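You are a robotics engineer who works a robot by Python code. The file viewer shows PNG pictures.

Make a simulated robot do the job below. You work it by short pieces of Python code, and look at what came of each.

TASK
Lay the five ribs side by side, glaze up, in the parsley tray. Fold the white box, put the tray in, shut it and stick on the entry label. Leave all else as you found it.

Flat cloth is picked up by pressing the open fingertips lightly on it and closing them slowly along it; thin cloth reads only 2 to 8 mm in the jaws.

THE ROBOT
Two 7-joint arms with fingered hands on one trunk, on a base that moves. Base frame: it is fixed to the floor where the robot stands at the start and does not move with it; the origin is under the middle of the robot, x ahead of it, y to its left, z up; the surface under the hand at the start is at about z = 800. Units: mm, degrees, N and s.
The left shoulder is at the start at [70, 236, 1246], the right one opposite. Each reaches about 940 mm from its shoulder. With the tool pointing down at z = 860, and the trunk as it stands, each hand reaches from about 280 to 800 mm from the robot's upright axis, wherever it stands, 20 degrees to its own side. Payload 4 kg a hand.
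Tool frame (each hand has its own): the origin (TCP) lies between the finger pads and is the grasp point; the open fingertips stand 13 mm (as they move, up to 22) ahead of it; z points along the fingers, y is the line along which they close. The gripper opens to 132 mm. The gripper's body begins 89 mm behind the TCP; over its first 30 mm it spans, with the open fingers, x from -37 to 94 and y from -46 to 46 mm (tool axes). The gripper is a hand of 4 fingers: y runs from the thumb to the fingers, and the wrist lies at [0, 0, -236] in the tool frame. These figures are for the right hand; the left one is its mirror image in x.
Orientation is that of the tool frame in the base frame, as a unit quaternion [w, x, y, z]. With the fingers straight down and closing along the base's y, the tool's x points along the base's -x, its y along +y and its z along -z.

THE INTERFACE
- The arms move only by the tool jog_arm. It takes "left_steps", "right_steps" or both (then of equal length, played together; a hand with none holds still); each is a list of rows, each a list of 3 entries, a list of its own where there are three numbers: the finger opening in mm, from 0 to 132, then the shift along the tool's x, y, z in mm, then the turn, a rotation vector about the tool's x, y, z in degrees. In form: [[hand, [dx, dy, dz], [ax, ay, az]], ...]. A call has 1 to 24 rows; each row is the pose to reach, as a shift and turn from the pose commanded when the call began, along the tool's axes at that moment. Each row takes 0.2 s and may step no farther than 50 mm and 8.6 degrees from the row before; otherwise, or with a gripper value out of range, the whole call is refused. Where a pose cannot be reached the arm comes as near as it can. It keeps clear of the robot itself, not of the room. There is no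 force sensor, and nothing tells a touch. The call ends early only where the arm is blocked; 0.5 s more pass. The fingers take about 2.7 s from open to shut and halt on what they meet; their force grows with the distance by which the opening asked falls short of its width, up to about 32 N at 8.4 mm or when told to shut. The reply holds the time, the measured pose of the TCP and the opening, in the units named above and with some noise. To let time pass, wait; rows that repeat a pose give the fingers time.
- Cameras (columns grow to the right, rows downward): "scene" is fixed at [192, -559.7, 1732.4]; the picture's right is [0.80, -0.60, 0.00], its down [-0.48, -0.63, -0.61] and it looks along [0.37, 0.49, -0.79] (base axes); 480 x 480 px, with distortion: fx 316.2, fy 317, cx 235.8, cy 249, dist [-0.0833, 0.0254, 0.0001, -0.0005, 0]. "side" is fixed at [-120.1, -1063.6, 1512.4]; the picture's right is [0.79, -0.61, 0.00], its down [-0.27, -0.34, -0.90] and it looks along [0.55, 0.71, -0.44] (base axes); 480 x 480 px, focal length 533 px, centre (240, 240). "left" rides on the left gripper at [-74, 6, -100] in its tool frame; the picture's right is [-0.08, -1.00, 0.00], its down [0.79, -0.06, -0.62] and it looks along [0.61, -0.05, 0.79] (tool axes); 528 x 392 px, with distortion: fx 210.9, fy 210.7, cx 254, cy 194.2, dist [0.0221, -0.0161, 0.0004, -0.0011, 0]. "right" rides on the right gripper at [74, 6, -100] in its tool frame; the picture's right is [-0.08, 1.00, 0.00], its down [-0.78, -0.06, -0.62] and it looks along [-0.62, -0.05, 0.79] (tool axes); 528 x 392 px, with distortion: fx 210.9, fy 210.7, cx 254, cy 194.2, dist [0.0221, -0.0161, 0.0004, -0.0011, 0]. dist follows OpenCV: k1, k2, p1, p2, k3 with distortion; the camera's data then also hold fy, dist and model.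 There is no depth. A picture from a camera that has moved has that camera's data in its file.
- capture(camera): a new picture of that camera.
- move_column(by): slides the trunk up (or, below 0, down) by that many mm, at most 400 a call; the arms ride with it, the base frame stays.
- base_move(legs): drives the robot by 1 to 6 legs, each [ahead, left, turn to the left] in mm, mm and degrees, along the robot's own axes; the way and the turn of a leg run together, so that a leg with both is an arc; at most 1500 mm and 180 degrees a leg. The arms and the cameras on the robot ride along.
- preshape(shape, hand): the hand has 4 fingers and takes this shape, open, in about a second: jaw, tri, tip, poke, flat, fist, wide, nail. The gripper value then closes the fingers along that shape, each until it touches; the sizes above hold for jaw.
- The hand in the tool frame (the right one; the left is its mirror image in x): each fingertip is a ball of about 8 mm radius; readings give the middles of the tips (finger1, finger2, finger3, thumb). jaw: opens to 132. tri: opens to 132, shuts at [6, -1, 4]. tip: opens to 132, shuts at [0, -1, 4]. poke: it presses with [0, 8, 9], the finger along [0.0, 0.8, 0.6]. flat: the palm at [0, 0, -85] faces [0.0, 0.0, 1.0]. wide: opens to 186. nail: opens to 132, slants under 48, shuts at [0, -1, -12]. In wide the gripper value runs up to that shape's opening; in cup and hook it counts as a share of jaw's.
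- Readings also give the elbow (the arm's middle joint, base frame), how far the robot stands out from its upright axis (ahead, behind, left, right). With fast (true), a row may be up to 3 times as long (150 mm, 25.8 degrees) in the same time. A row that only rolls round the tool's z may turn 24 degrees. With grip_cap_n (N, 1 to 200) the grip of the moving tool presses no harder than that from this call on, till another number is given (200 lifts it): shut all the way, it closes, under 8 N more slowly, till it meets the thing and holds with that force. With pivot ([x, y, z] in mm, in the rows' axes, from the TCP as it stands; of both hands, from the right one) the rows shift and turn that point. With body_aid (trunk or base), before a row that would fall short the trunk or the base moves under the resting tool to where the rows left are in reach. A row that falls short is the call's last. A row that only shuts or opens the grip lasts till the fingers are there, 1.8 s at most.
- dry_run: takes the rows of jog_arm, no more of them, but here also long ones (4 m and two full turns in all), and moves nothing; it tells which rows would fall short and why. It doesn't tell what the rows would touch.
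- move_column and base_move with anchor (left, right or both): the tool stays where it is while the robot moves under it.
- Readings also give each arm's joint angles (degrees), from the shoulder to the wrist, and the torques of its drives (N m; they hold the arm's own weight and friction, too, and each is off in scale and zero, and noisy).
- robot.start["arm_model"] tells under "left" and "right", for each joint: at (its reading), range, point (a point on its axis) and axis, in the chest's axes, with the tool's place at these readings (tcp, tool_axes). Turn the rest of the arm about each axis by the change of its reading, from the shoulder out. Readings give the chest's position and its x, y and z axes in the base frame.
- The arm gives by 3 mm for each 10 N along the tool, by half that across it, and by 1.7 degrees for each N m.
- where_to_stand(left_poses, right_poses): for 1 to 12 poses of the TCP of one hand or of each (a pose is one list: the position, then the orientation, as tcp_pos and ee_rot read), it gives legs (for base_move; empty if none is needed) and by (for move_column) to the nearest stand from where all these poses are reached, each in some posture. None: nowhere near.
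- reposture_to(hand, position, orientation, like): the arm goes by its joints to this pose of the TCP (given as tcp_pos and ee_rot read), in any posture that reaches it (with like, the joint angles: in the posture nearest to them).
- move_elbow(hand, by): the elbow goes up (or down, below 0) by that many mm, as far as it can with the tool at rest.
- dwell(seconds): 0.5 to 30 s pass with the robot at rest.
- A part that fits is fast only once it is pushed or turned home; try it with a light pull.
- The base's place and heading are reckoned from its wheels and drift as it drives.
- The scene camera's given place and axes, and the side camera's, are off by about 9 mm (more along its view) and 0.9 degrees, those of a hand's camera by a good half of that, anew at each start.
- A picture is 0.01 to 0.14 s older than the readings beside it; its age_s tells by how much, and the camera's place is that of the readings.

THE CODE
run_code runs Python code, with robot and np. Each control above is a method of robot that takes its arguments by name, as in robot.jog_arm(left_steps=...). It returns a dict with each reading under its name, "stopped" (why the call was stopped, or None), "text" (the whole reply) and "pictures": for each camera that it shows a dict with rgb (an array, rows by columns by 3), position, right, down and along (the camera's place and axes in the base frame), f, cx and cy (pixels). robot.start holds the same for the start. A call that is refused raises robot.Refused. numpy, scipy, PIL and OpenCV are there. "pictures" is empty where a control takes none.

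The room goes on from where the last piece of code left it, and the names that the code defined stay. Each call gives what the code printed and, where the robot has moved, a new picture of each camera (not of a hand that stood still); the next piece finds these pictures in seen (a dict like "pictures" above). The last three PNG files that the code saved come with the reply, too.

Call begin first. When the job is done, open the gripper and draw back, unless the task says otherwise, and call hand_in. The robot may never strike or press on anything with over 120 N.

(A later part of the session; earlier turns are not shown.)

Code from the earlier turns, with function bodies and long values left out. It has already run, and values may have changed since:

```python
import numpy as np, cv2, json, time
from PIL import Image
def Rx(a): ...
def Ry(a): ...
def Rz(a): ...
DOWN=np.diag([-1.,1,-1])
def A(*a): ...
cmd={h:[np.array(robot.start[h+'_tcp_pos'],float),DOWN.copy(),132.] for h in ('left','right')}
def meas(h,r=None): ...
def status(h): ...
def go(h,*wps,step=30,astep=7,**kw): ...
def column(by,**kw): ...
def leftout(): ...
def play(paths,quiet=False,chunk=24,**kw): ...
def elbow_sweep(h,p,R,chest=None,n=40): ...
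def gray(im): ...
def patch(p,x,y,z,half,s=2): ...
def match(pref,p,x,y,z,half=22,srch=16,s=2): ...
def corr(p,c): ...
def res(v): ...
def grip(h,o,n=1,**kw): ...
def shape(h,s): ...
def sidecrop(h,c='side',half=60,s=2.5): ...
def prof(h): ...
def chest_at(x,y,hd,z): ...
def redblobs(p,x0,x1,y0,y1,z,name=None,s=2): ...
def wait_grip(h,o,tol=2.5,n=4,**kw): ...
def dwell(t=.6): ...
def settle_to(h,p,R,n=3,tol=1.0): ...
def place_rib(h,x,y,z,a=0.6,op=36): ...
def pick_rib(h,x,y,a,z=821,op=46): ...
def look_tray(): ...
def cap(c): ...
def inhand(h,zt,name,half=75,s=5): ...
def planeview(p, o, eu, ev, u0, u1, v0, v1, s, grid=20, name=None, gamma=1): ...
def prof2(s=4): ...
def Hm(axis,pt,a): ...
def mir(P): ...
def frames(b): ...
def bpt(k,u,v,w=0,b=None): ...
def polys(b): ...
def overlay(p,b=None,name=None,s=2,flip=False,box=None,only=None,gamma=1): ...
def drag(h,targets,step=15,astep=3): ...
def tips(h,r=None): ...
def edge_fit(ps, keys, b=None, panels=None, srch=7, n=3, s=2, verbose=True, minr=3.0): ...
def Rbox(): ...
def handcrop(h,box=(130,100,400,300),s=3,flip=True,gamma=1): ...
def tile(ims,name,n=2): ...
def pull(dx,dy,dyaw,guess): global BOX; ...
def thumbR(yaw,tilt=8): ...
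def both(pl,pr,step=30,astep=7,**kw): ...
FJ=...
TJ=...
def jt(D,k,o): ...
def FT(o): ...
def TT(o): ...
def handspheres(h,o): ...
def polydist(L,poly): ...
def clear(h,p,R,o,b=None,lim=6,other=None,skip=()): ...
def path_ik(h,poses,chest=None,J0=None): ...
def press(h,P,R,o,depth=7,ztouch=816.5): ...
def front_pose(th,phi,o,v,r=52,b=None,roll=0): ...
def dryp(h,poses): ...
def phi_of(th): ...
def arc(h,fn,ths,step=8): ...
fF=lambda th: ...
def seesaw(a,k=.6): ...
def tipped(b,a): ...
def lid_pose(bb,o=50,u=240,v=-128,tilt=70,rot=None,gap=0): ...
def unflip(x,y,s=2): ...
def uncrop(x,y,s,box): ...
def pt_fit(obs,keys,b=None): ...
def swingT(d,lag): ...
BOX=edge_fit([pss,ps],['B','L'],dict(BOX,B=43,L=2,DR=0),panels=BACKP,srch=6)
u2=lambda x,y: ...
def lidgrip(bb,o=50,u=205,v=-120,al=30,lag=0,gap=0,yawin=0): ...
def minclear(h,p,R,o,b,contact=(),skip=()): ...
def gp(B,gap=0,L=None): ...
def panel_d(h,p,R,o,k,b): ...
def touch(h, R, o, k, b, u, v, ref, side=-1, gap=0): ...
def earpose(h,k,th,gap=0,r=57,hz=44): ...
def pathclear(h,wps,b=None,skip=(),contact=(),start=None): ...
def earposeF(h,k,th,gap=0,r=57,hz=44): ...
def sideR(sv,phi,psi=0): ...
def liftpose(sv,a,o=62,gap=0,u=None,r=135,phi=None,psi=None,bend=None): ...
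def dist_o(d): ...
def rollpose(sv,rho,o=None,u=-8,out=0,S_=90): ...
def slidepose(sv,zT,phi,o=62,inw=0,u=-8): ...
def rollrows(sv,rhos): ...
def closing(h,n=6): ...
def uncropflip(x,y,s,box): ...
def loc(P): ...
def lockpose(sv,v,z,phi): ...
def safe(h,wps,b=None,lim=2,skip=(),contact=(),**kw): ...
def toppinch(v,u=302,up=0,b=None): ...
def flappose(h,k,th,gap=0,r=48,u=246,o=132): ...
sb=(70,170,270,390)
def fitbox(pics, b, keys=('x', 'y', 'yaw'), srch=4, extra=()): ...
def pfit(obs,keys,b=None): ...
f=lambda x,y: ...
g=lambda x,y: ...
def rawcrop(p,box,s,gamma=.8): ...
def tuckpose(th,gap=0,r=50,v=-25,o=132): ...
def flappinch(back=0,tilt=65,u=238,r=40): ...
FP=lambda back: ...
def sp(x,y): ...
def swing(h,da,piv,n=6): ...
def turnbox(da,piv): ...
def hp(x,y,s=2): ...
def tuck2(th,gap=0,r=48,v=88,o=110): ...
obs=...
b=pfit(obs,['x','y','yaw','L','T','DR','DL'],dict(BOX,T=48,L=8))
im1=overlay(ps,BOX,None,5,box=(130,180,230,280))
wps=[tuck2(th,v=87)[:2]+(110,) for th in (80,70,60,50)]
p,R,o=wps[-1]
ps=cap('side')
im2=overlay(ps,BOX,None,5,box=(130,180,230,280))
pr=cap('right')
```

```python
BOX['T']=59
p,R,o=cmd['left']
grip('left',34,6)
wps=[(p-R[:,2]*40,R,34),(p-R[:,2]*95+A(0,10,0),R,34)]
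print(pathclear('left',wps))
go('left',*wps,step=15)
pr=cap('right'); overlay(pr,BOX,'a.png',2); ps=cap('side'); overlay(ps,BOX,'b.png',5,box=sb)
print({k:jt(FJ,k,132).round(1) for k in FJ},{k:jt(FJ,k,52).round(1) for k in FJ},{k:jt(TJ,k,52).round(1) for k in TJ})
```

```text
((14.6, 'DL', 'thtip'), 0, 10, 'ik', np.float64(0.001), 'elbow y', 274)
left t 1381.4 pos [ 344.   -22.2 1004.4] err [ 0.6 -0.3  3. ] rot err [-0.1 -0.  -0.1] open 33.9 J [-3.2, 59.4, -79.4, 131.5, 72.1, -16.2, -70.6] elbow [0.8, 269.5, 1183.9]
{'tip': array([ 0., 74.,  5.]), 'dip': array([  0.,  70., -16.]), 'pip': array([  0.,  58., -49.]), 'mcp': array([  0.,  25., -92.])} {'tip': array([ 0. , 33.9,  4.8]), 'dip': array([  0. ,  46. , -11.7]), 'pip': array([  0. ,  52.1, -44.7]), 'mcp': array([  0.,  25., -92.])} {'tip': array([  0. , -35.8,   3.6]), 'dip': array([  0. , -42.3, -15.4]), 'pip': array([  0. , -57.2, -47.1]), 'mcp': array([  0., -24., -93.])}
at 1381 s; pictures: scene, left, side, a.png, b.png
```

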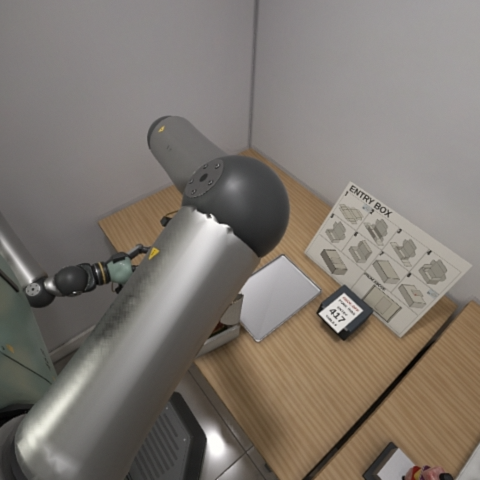

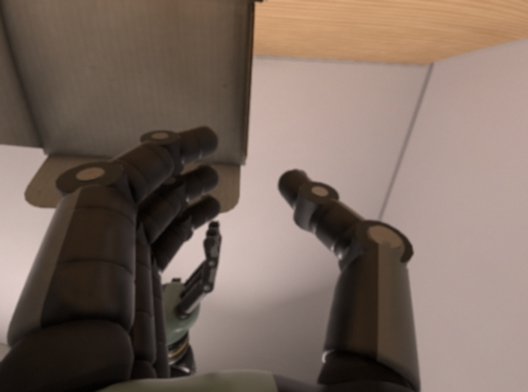

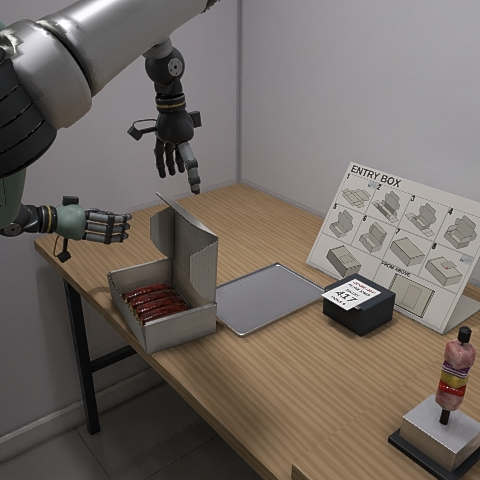

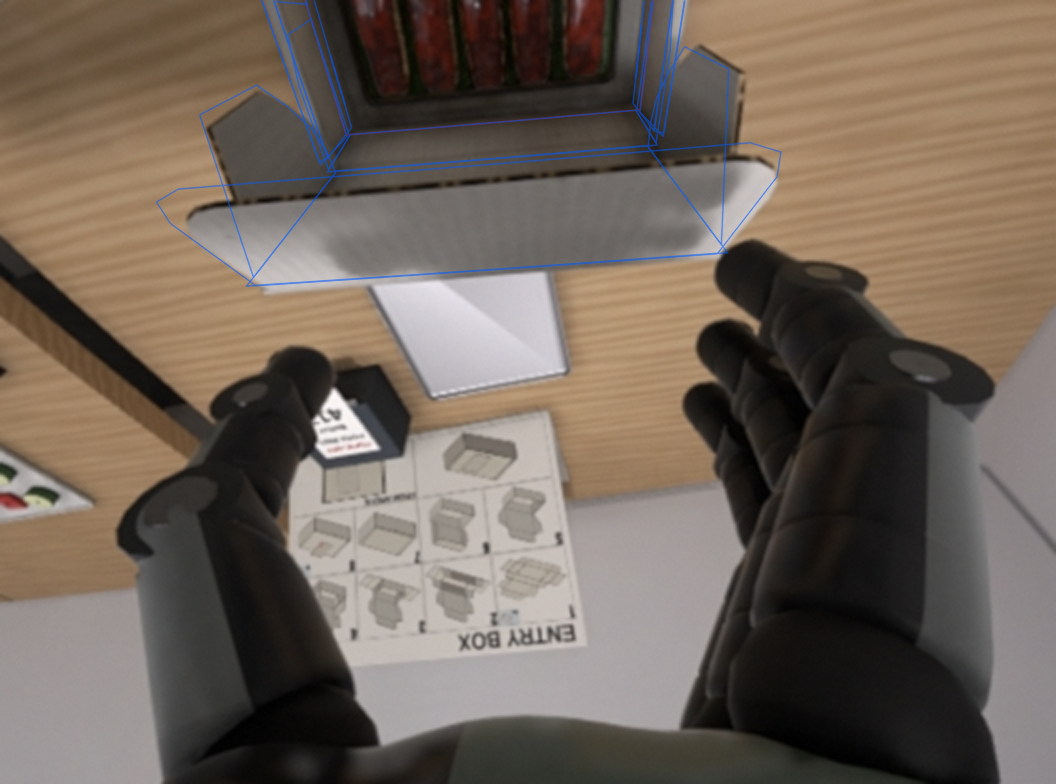

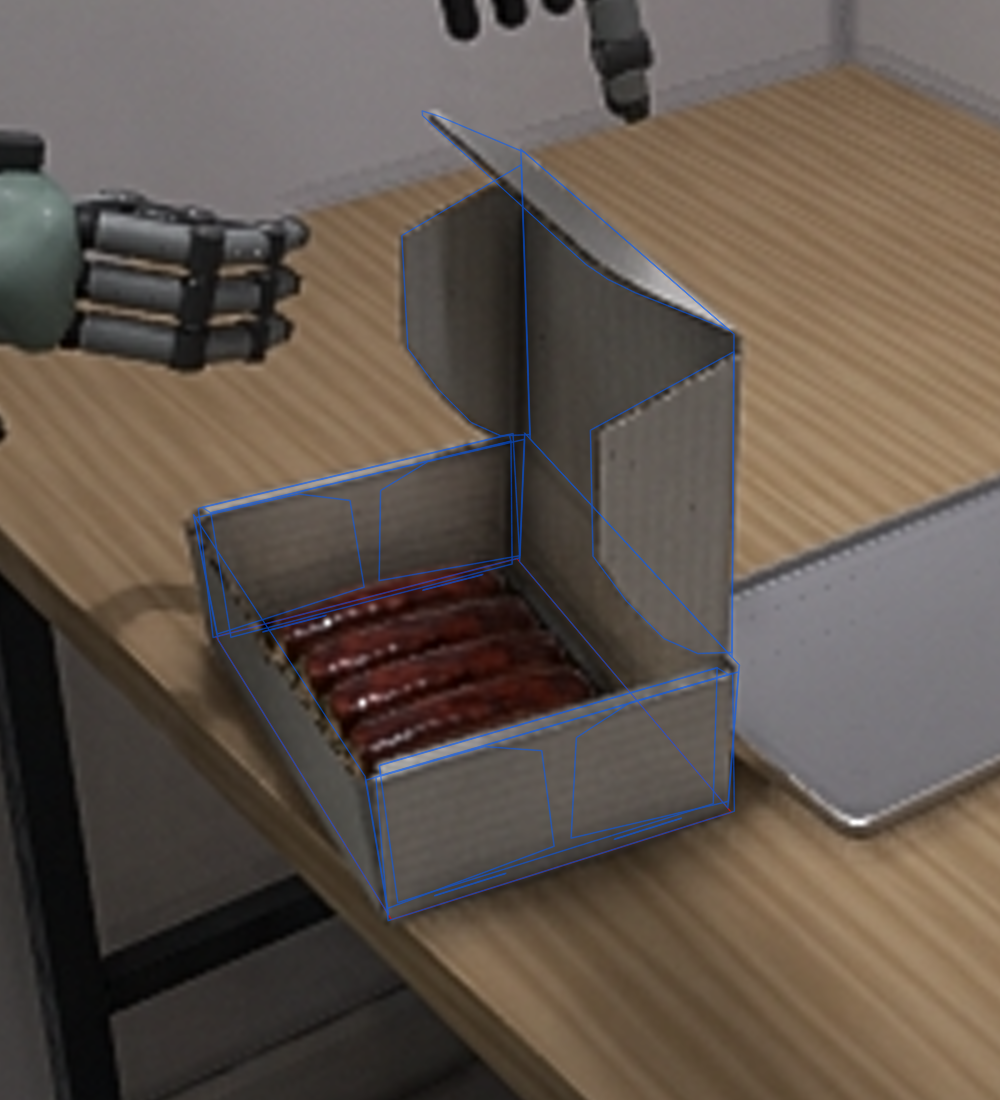

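```python
obs=[(ps,'base',-81,-125,-1,sp(387,928)),(ps,'base',-81,-124,75,sp(378,783)),(ps,'base',81,-124,75,sp(737,668)),(ps,'base',-81,120,75,sp(193,520)),
(ps,'L',310,-113.5,0,sp(738,340)),(ps,'T',373,100,0,sp(428,112)),(ps,'DR',280,-178,0,sp(598,432)),(ps,'DL',280,178,0,sp(403,238)),
(pr,'DR',280,-178,0,hp(208,128)),(pr,'DR',221,-178,0,hp(258,93)),(pr,'L',310,-113.5,-1,hp(266,292)),(pr,'L',310,113.5,-1,hp(728,253)),(pr,'DL',280,178,0,hp(742,72)),(pr,'DL',221,178,0,hp(700,46))]
b=pfit(obs,['x','y','yaw','L','T','DR','DL'],BOX)
BOX.update(b)
def cb(phi,T,b=None):
    bb=dict(b or BOX); bb['L']=180-phi-bb['B']; bb['T']=T; return bb
OC=52
def closepose(phi,T,lean,r,v=0,gap=0,o=OC):
    bb=cb(phi,T); R=Rbox()@Ry(lean)@Rz(90)@DOWN
    return bpt('T',310+r,v,-(9+gap),bb)-R@FT(o),R,bb
SCH=[(92,59,5,46),(85,63,3,46),(75,68,0,45),(65,71,-4,44),(55,73,-8,43),(45,76,-12,41),(40,81,-15,40),(35,88,-18,38),(31,95,-20,37),(28,99,-21,36),(24,99,-22,35),(21,97,-23,35)]
for phi,T,lean,r in SCH:
    p,R,bb=closepose(phi,T,lean,r); Tb=frames(bb)['base']; tip=(np.linalg.inv(Tb)@np.r_[bpt('T',375.5,0,0,bb),1])[:3]
    print(phi,T,p.round(0),'tip',tip[[0,2]].round(1),clear('right',p,R,OC,bb,lim=14))
print(path_ik('right',[closepose(*s)[:2] for s in SCH]))
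def backpose(gap=1,v=0,z=40,o=132,tl=-12,lean=3):
    R=Rbox()@Rx(tl)@Ry(lean)@Rz(90)@DOWN
    p,n,L=touch('left',R,o,'B',BOX,79.5+z,v,FT(o),gap=gap); return p,R,n,L
p,R,n,L=backpose(); print(p,n,L,clear('left',p,R,132,cb(45,76),lim=25,other=closepose(45,76,-12,41)[:2]+(OC,)))
print(dryp('left',[(A(400,120,1000),Rbox()@Ry(-30)@Rz(150)@DOWN),(A(560,100,950),R),(p+A(20,0,40),R),(p,R)]))
```

```text
{'x': 374.1, 'y': -138.7, 'yaw': -7.9, 'L': 2.5, 'T': 60.5, 'DR': 89.8, 'DL': 93.2} res [ 1.  -1.2  0.1 -2.4 -0.9 -0.6  0.4 -2.2  0.8 -2.3 -1.  -0.5  0.3 -1.8
 -0.8 -2.1 -1.  -0.1  0.8 -0.3 -3.6  2.3  1.9  2.2  0.6 -0.8 -1.5 -1. ]
92 59 [ 465. -151. 1067.] tip [ 36.5 265.8] {'T': ('f2tip', -1.0)}
85 63 [ 441. -148. 1060.] tip [ 11.6 254.2] {'T': ('f1tip', -1.0)}
75 68 [ 410. -144. 1046.] tip [-19.6 232.9] {'T': ('f2tip', -1.0)}
65 71 [ 383. -140. 1029.] tip [-45.3 208.7] {'T': ('f1tip', -1.0)}
55 73 [ 360. -137. 1009.] tip [-66.1 181.7] {'L': ('thtip', 13.4), 'T': ('f3tip', -1.0)}
45 76 [ 342. -134.  985.] tip [-80.9 150.6] {'L': ('thtip', 10.8), 'T': ('f1tip', -1.0)}
40 81 [ 336. -133.  970.] tip [-83.4 131.3] {'L': ('thtip', 9.0), 'T': ('f1tip', -1.0)}
35 88 [ 333. -133.  956.] tip [-81.7 111.2] {'L': ('thtip', 8.0), 'T': ('f1tip', -1.0)}
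31 95 [ 332. -133.  943.] tip [-76.9  95.5] {'L': ('thtip', 6.5), 'T': ('f1tip', -1.0)}
28 99 [ 332. -133.  935.] tip [-73.6  85.3] {'L': ('thtip', 5.7), 'T': ('f3tip', -1.0)}
24 99 [ 329. -132.  925.] tip [-74.   74.1] {'L': ('thtip', 4.3), 'T': ('f1tip', -1.0)}
21 97 [ 327. -132.  918.] tip [-76.   66.2] {'L': ('thtip', 2.7), 'T': ('f2tip', -1.0)}
(np.float64(0.0), -340, array([[ 115.96416042,  -14.87940708, -134.51930018,   75.22055177,
         -42.42074407,   41.05802549,   14.24664911],
       [ 116.99517515,  -13.92396674, -131.79221439,   81.96436093,
         -42.96194115,   34.90928175,   18.03792971],
       [ 117.3462218 ,  -13.9903037 , -129.33459438,   89.40557655,
         -43.55247503,   26.88407556,   23.31245506],
       [ 117.19453682,  -15.67539906, -127.92918131,   95.39004503,
         -44.41270363,   18.65805743,   28.92035148],
       [ 116.23582048,  -18.70894672, -127.55806584,   99.39207455,
         -45.55147885,   11.1751538 ,   34.33934529],
       [ 108.58090413,  -19.        , -123.50221238,  100.29046046,
         -55.14034461,    1.00108182,   35.32467046],
       [ 102.57112152,  -19.        , -121.05887052,   99.77471995,
         -62.05571175,   -6.14263417,   35.48603145],
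       [  96.31789974,  -19.        , -119.20661423,   98.47581138,
         -68.41499605,  -13.31161638,   35.43946953],
       [  91.69756302,  -19.        , -118.41087639,   96.95660876,
         -72.23312975,  -18.42363136,   35.12248965],
       [  89.04970366,  -19.        , -118.21399354,   95.84844812,
         -73.95003966,  -21.24929779,   34.76895929],
       [  85.81693888,  -19.        , -117.80653069,   94.63136083,
         -76.07736861,  -24.59579267,   34.52136148],
       [  82.90426014,  -19.        , -117.2445463 ,   93.61717137,
         -78.26026346,  -27.74654848,   34.50465628]]))
[ 541.05293647 -161.75564217  841.94855628] f3tip [124.26377205 -22.49739482 -11.        ] {'B': ('f3tip', 1.0), 'L': ('f3mid', 6.6), 'pan': ('thtip', 14.5)}
left hand would fall short: row 4 (row 4: the arm would meet the other arm; short by 46.0 mm and 0.0 degrees; the last pose is in reach with the trunk moved by -50.0 mm; with body_aid the robot looks for a place from which the rows are in reach)
None
at 1381 s; pictures: scene, side
```

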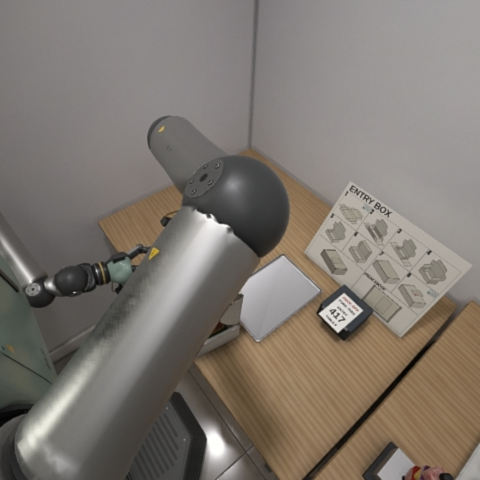

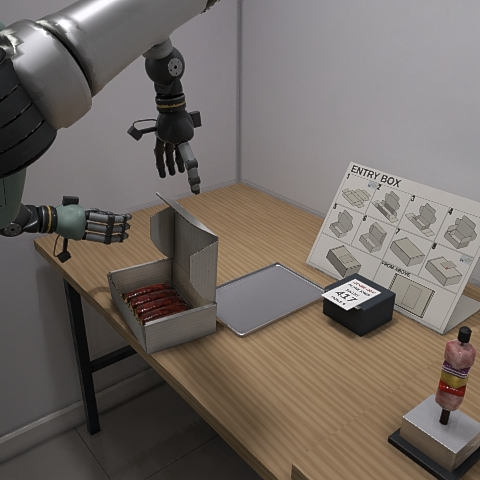

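```python
pb,Rb,n,L=backpose(v=-12)
Rmid=Rbox()@Ry(-35)@Rz(150)@DOWN
wl=[(A(360,60,1000),cmd['left'][1],132),(A(450,110,980),Rmid,132),(A(550,70,940),Rb,132)]
print(pathclear('left',wl))
safe('left',wl,lim=8)
column(-70,anchor='both'); status('left'); status('right')
p0,R0,bb=closepose(92,60,5,46,v=-18,gap=16)
p,R,o=cmd['right']
wr=[(p+A(0,-15,5),R,OC),(p0+A(0,0,40),R0,OC),(p0,R0,OC)]
print(pathclear('right',wr))
safe('right',wr,lim=5)
print(path_ik('right',[closepose(*s,v=-18)[:2] for s in SCH])[2].round(0))
pr=cap('right'); overlay(pr,BOX,'a.png',2); ps=cap('side'); overlay(ps,BOX,'b.png',5,box=sb)
```

```text
((33.7, 'DL', 'f3tip'), 13, 40, 'ik', np.float64(0.001), 'elbow y', 337)
left t 1390.7 pos [550.5  70.1 940.2] err [0.5 0.1 0.2] rot err [-0.2 -0.  -0.2] open 132.1 J [74.6, 36.2, -84.6, 51.6, -80.8, 5.0, -84.3] elbow [295.4, 170.8, 1306.3]
[] None [-57.7, -245.9, 1316.4] [-794.0, 146.0]
left t 1392.5 pos [549.8  70.9 940.6] err [0. 0. 0.] rot err [0. 0. 0.] open 132.1 J [84.0, 39.5, -90.9, 59.8, -83.8, 10.7, -78.3] elbow [293.0, 182.6, 1285.2]
right t 1392.5 pos [ 447.3 -136.5 1121.1] err [0. 0. 0.] rot err [0. 0. 0.] open 109.8 J [122.0, -8.9, -109.5, 82.6, -70.9, 27.9, 100.4] elbow [302.3, -401.4, 1488.2]
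((14.4, 'T', 'f2tip'), 28, 29, 'ik', np.float64(0.001), 'elbow y', -393)
right t 1396.4 pos [ 470.5 -171.1 1080.2] err [ 0.  -0.8  0.7] rot err [ 0.1 -0.1  0.1] open 51.9 J [124.5, -9.7, -128.8, 78.8, -49.6, 45.9, 10.3] elbow [297.8, -401.6, 1489.5]
[[ 123.   -9. -129.   80.  -49.   44.   11.]
 [ 124.   -8. -126.   87.  -49.   38.   15.]
 [ 124.   -7. -123.   95.  -50.   30.   22.]
 [ 124.   -9. -121.  102.  -50.   22.   28.]
 [ 123.  -11. -120.  107.  -51.   15.   34.]
 [ 122.  -15. -120.  110.  -52.    8.   40.]
 [ 121.  -18. -121.  111.  -53.    4.   43.]
 [ 116.  -19. -120.  110.  -59.   -2.   44.]
 [ 111.  -19. -118.  109.  -65.   -7.   44.]
 [ 107.  -19. -118.  109.  -68.  -10.   44.]
 [ 103.  -19. -117.  108.  -72.  -13.   44.]
 [ 100.  -19. -116.  107.  -75.  -16.   44.]]
at 1396 s; pictures: scene, right, left, side, a.png, b.png
```

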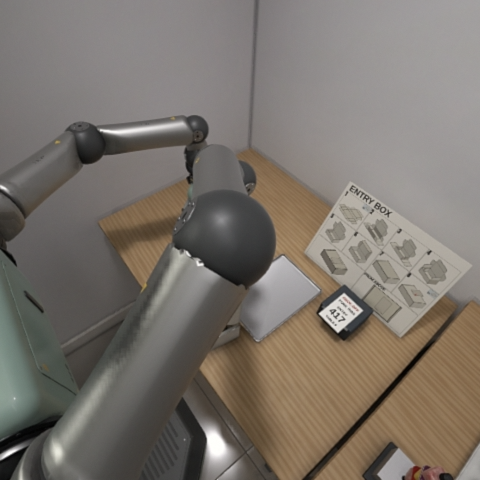

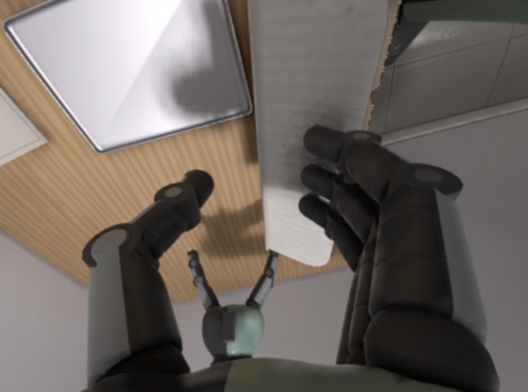

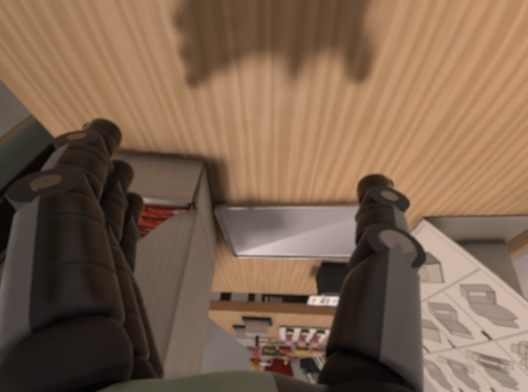

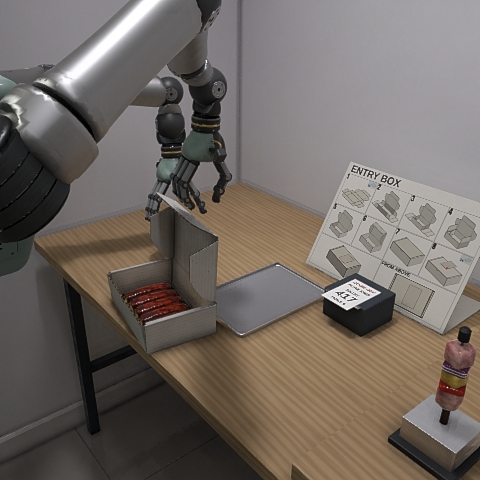

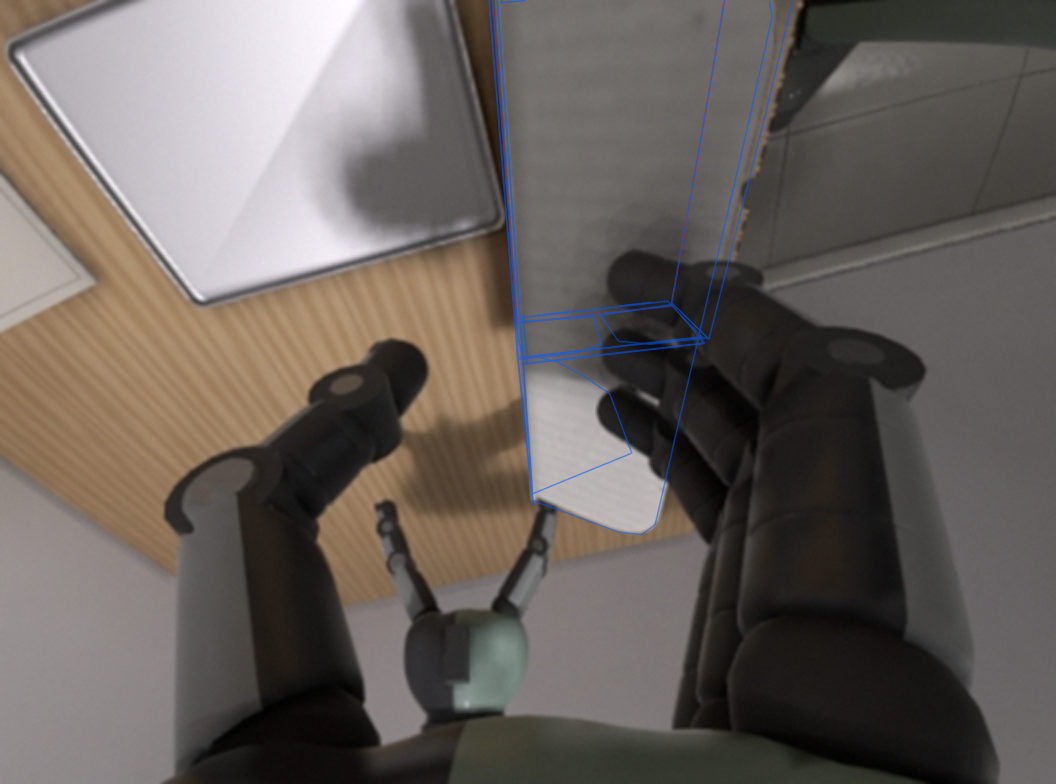

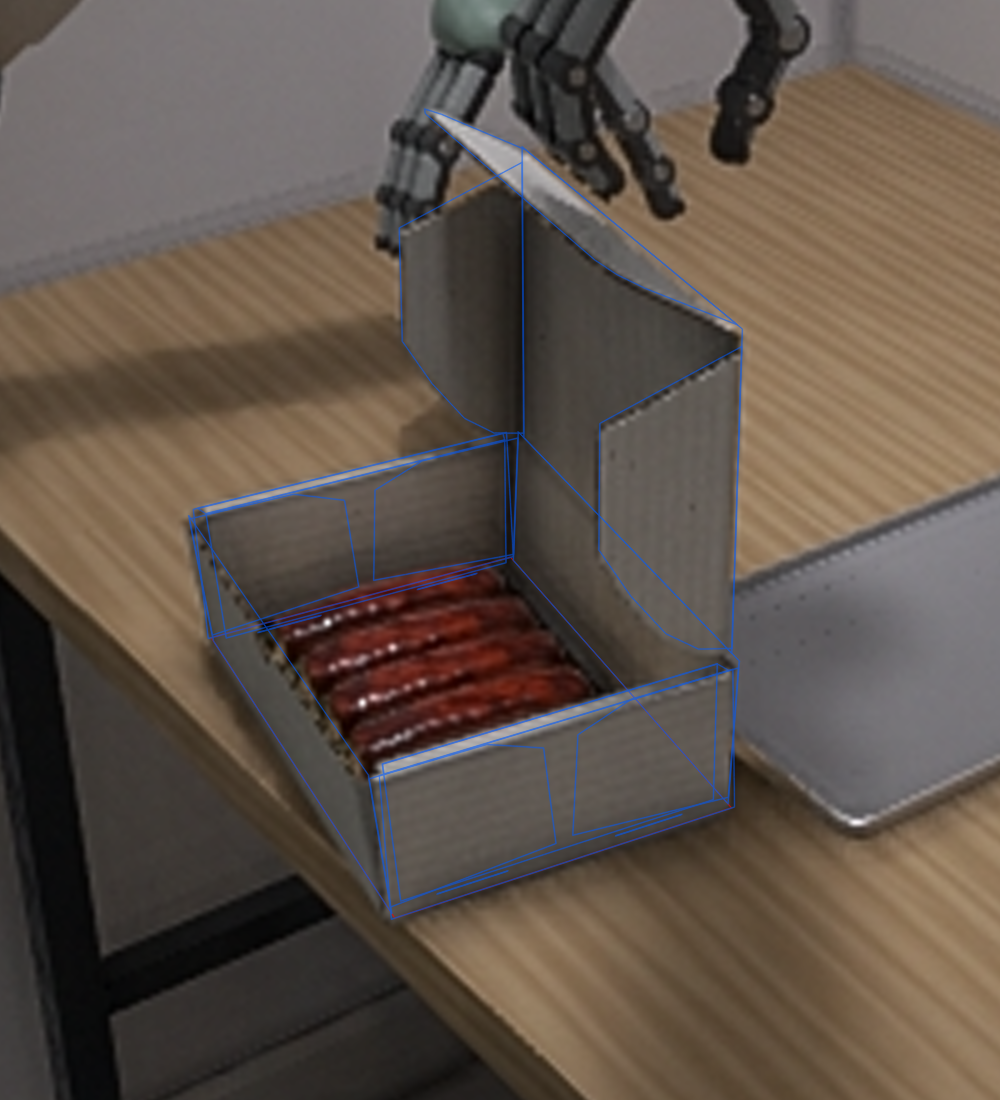

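```python
VC=-18
dryp('right',[closepose(*s,v=VC)[:2] for s in SCH])
def cpath(a,c,n):
    out=[]; Sx=np.array(SCH,float)[::-1]
    for ph in np.linspace(a,c,n+1)[1:]:
        s=[np.interp(ph,Sx[:,0],Sx[:,j]) for j in (1,2,3)]; out.append(closepose(ph,*s,v=VC)[:2]+(OC,))
    return out,cb(ph,s[0])
p,R,_=closepose(92,60,5,46,v=VC)
go('right',(p,R,OC),step=5,quiet=True)
w,bb=cpath(92,65,14); go('right',*w,step=8)
pr=cap('right'); overlay(pr,bb,'a.png',2); ps=cap('side'); overlay(ps,bb,'b.png',5,box=sb)
```

```text
every row is in reach
right t 1400.7 pos [ 380.3 -157.9 1029.7] err [ 0.2 -0.2  0.7] rot err [ 0.2 -0.2  0. ] open 51.8 J [123.8, -8.6, -120.0, 101.7, -51.0, 22.2, 28.0] elbow [298.4, -401.3, 1492.2]
at 1401 s; pictures: scene, right, side, a.png, b.png
```

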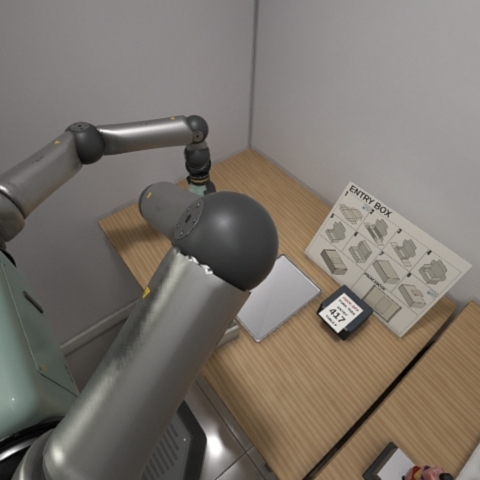

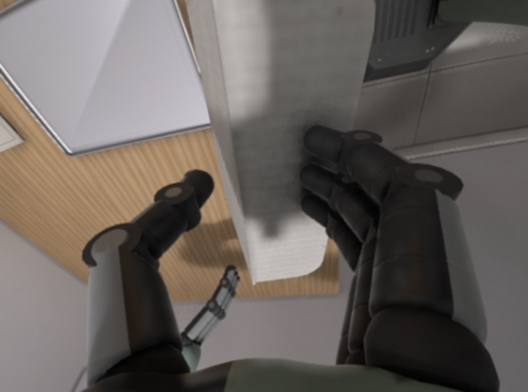

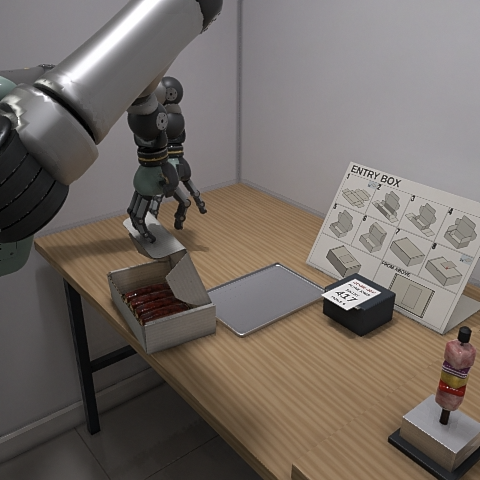

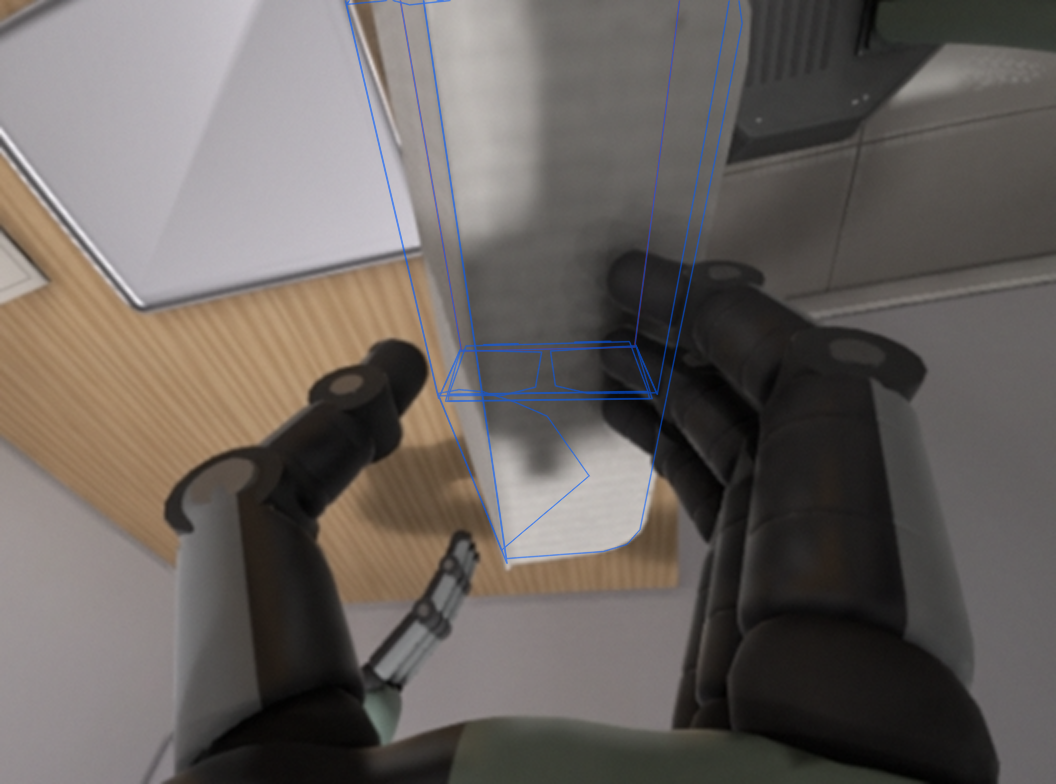

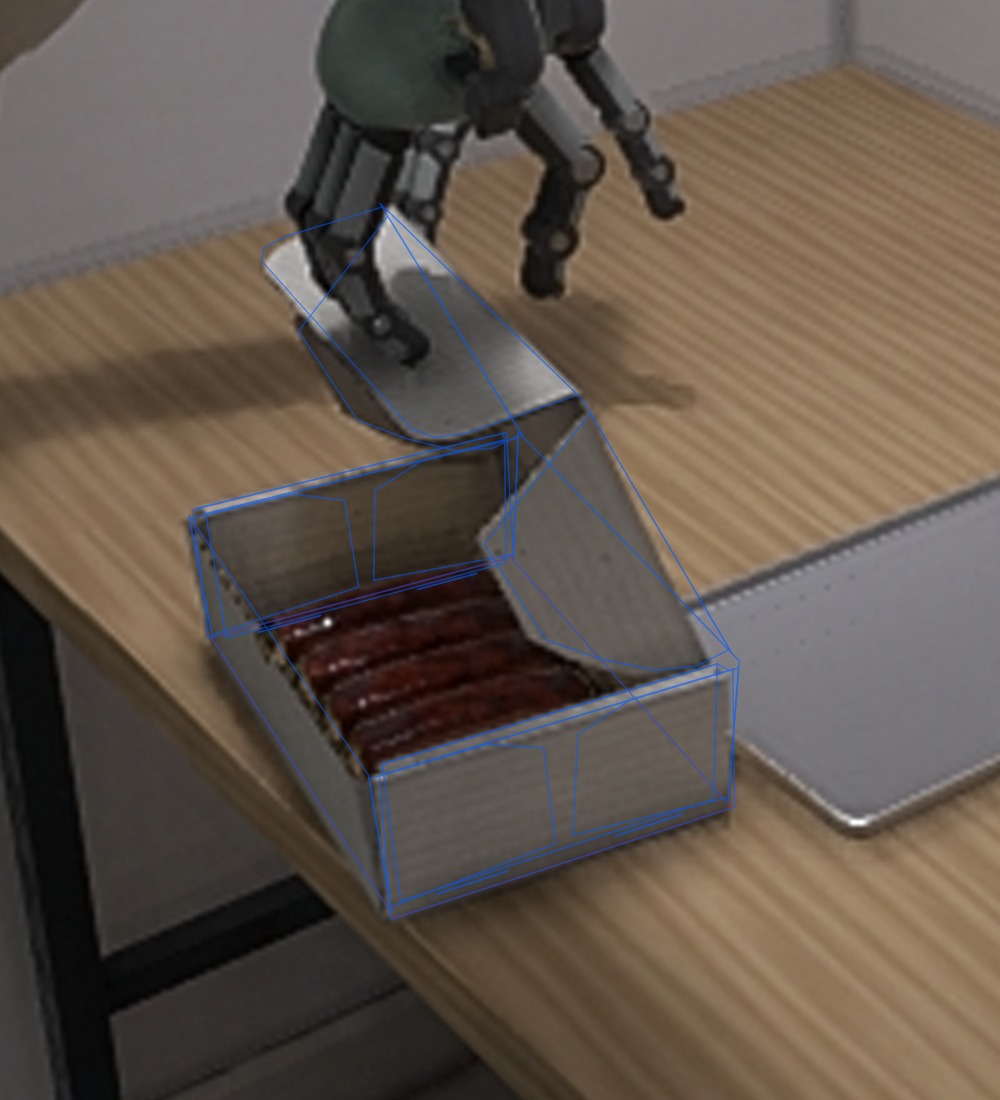

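```python
w,bb=cpath(65,47,9); go('right',*w,step=8)
pr=cap('right'); pl=cap('left'); ps=cap('side'); pc=cap('scene')
overlay(pr,bb,'a.png',2);  overlay(ps,bb,'b.png',5,box=sb); overlay(pl,bb,'c.png',2,gamma=.7)
```

```text
right t 1403.0 pos [ 341.9 -152.2  990.6] err [-0.8  0.3  0.9] rot err [ 0.3 -0.   0.2] open 52.1 J [121.9, -14.1, -119.0, 109.0, -53.0, 9.4, 38.5] elbow [296.3, -370.5, 1473.6]
at 1403 s; pictures: scene, right, side, a.png, b.png, c.png
```

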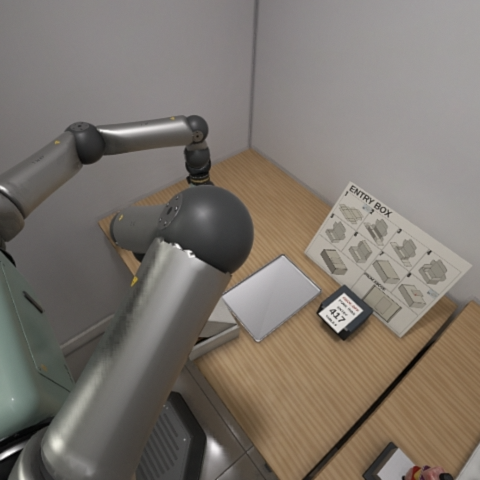

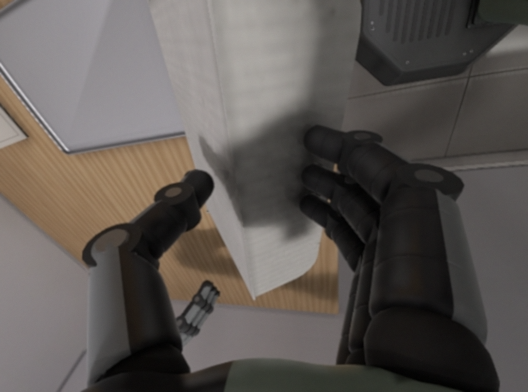

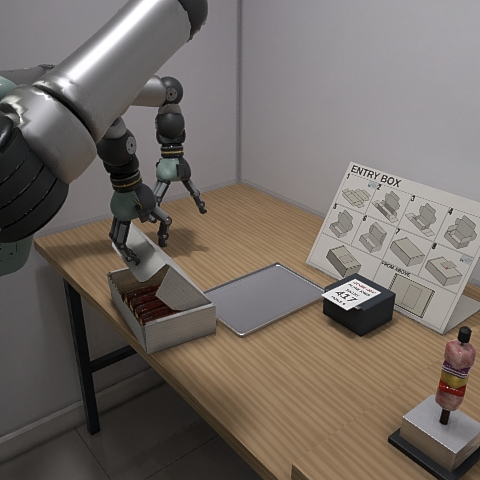

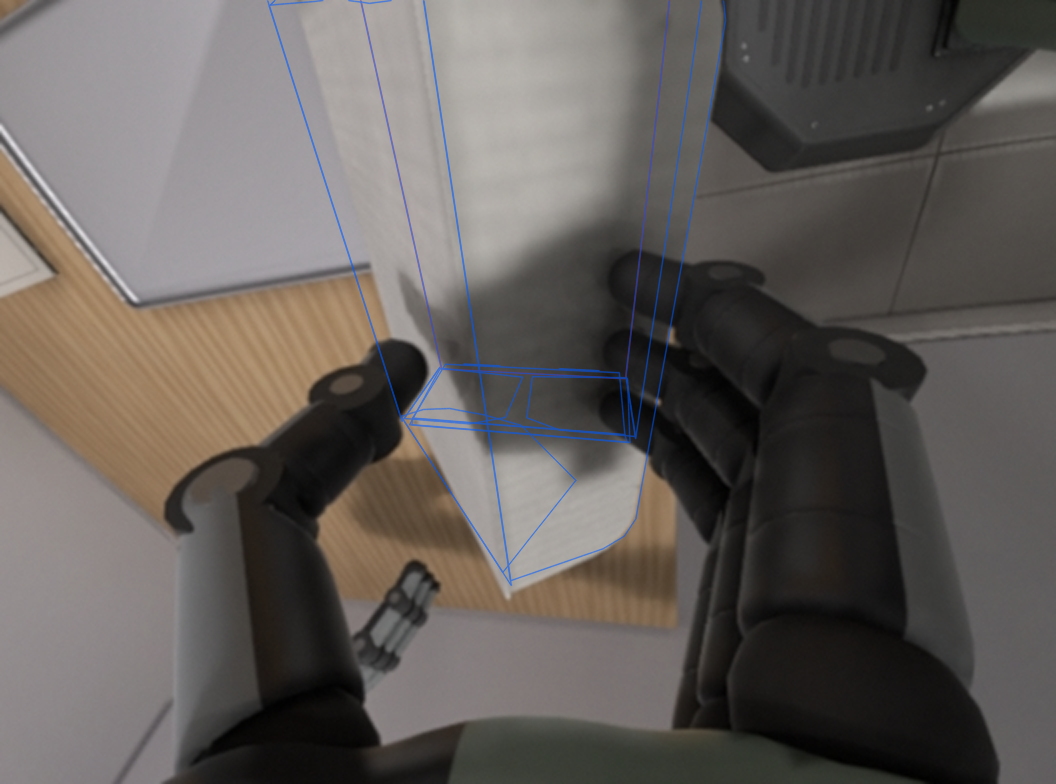

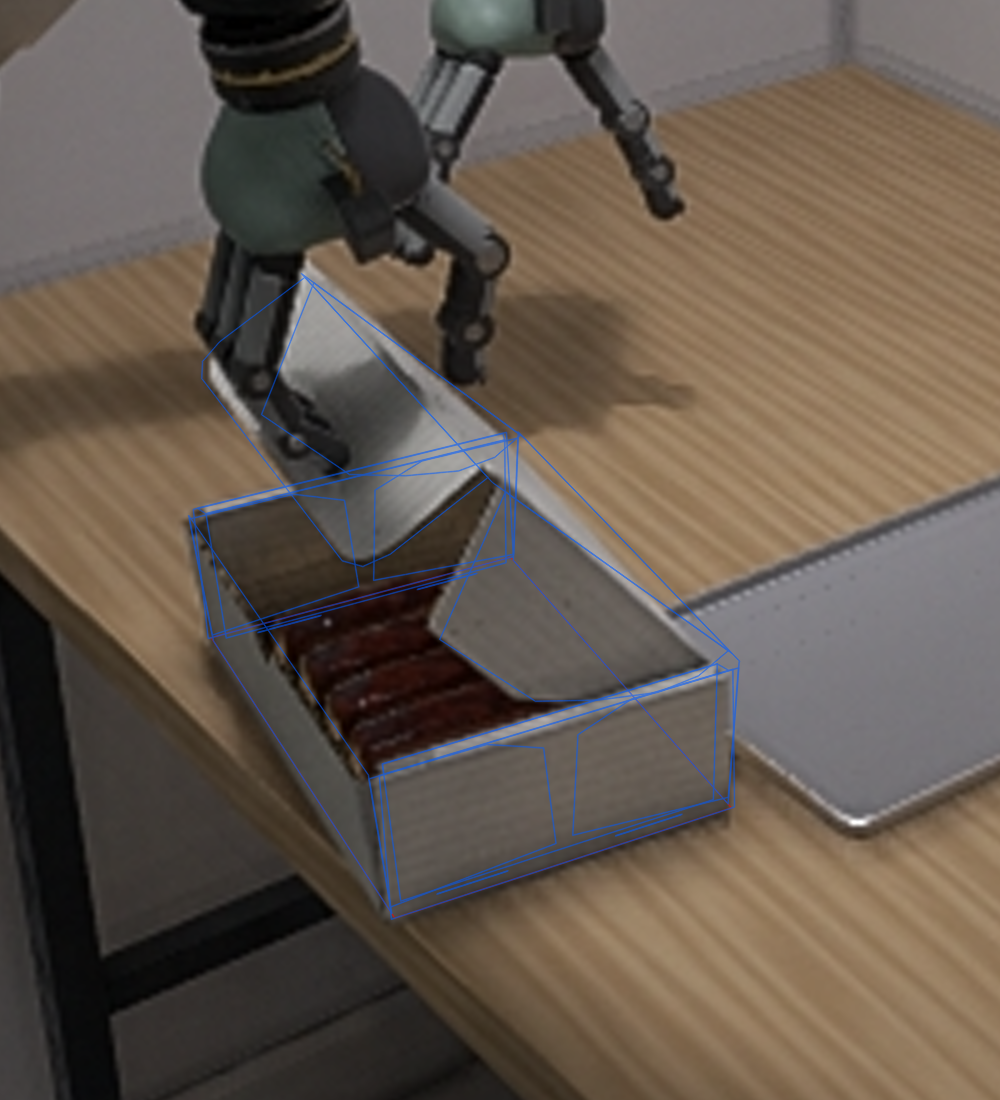

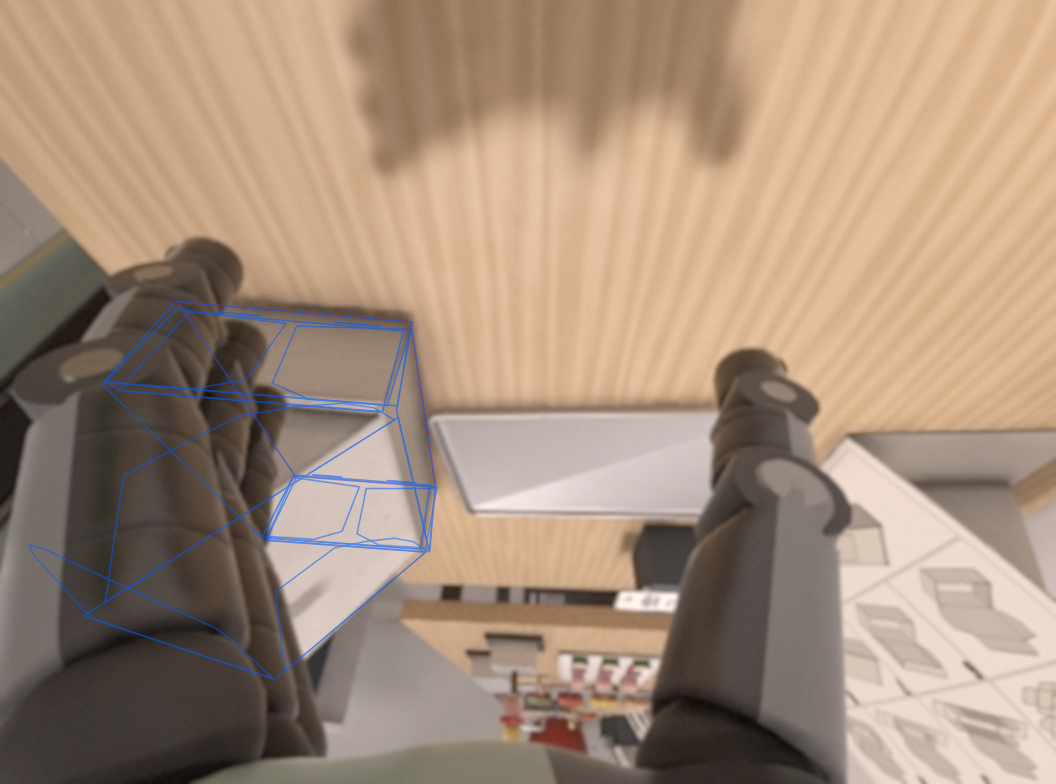

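```python
pb,Rb,n,L=backpose(v=-14,gap=0.5,z=44)
print(pb,n,L)
bu=Rbox()[:,0]
wl=[(pb+bu*25+A(0,110,40),Rb,132),(pb+bu*15+A(0,0,10),Rb,132),(pb+bu*6,Rb,132)]
print(pathclear('left',wl,bb)); print(clear('left',pb,Rb,132,bb,lim=20,other=cmd['right']))
dryp('left',[w[:2] for w in wl]+[(pb,Rb)])
safe('left',wl,b=bb,lim=4,step=20)
go('left',(pb,Rb,132),step=3)
pl=cap('left'); ps=cap('side')
overlay(ps,bb,'b.png',5,box=sb); overlay(pl,bb,'c.png',2,gamma=.7)
```

```text
[ 538.96940559 -175.60054165  845.97691295] f3tip [128.26377205 -36.49739482 -10.5       ]
((6.5, 'B', 'f3tip'), 29, 30, 'ik', np.float64(0.0), 'elbow y', 183)
{'B': ('f3tip', 0.5), 'L': ('f3dist', 4.7), 'pan': ('thtip', 18.5)}
every row is in reach
left t 1407.2 pos [ 547.  -175.2  845.6] err [ 2.1  1.2 -0.4] rot err [-0.2  0.  -0.1] open 132.1 J [79.1, 13.5, -102.9, 56.5, -66.5, 10.9, -53.9] elbow [346.7, 39.8, 1248.0]
left t 1408.1 pos [ 539.  -173.8  846.2] err [0.  1.8 0.2] rot err [-0.2 -0.  -0.2] open 132.1 J [78.9, 14.9, -102.3, 59.4, -66.5, 9.7, -52.7] elbow [347.1, 46.7, 1246.9]
at 1408 s; pictures: scene, left, side, b.png, c.png
```

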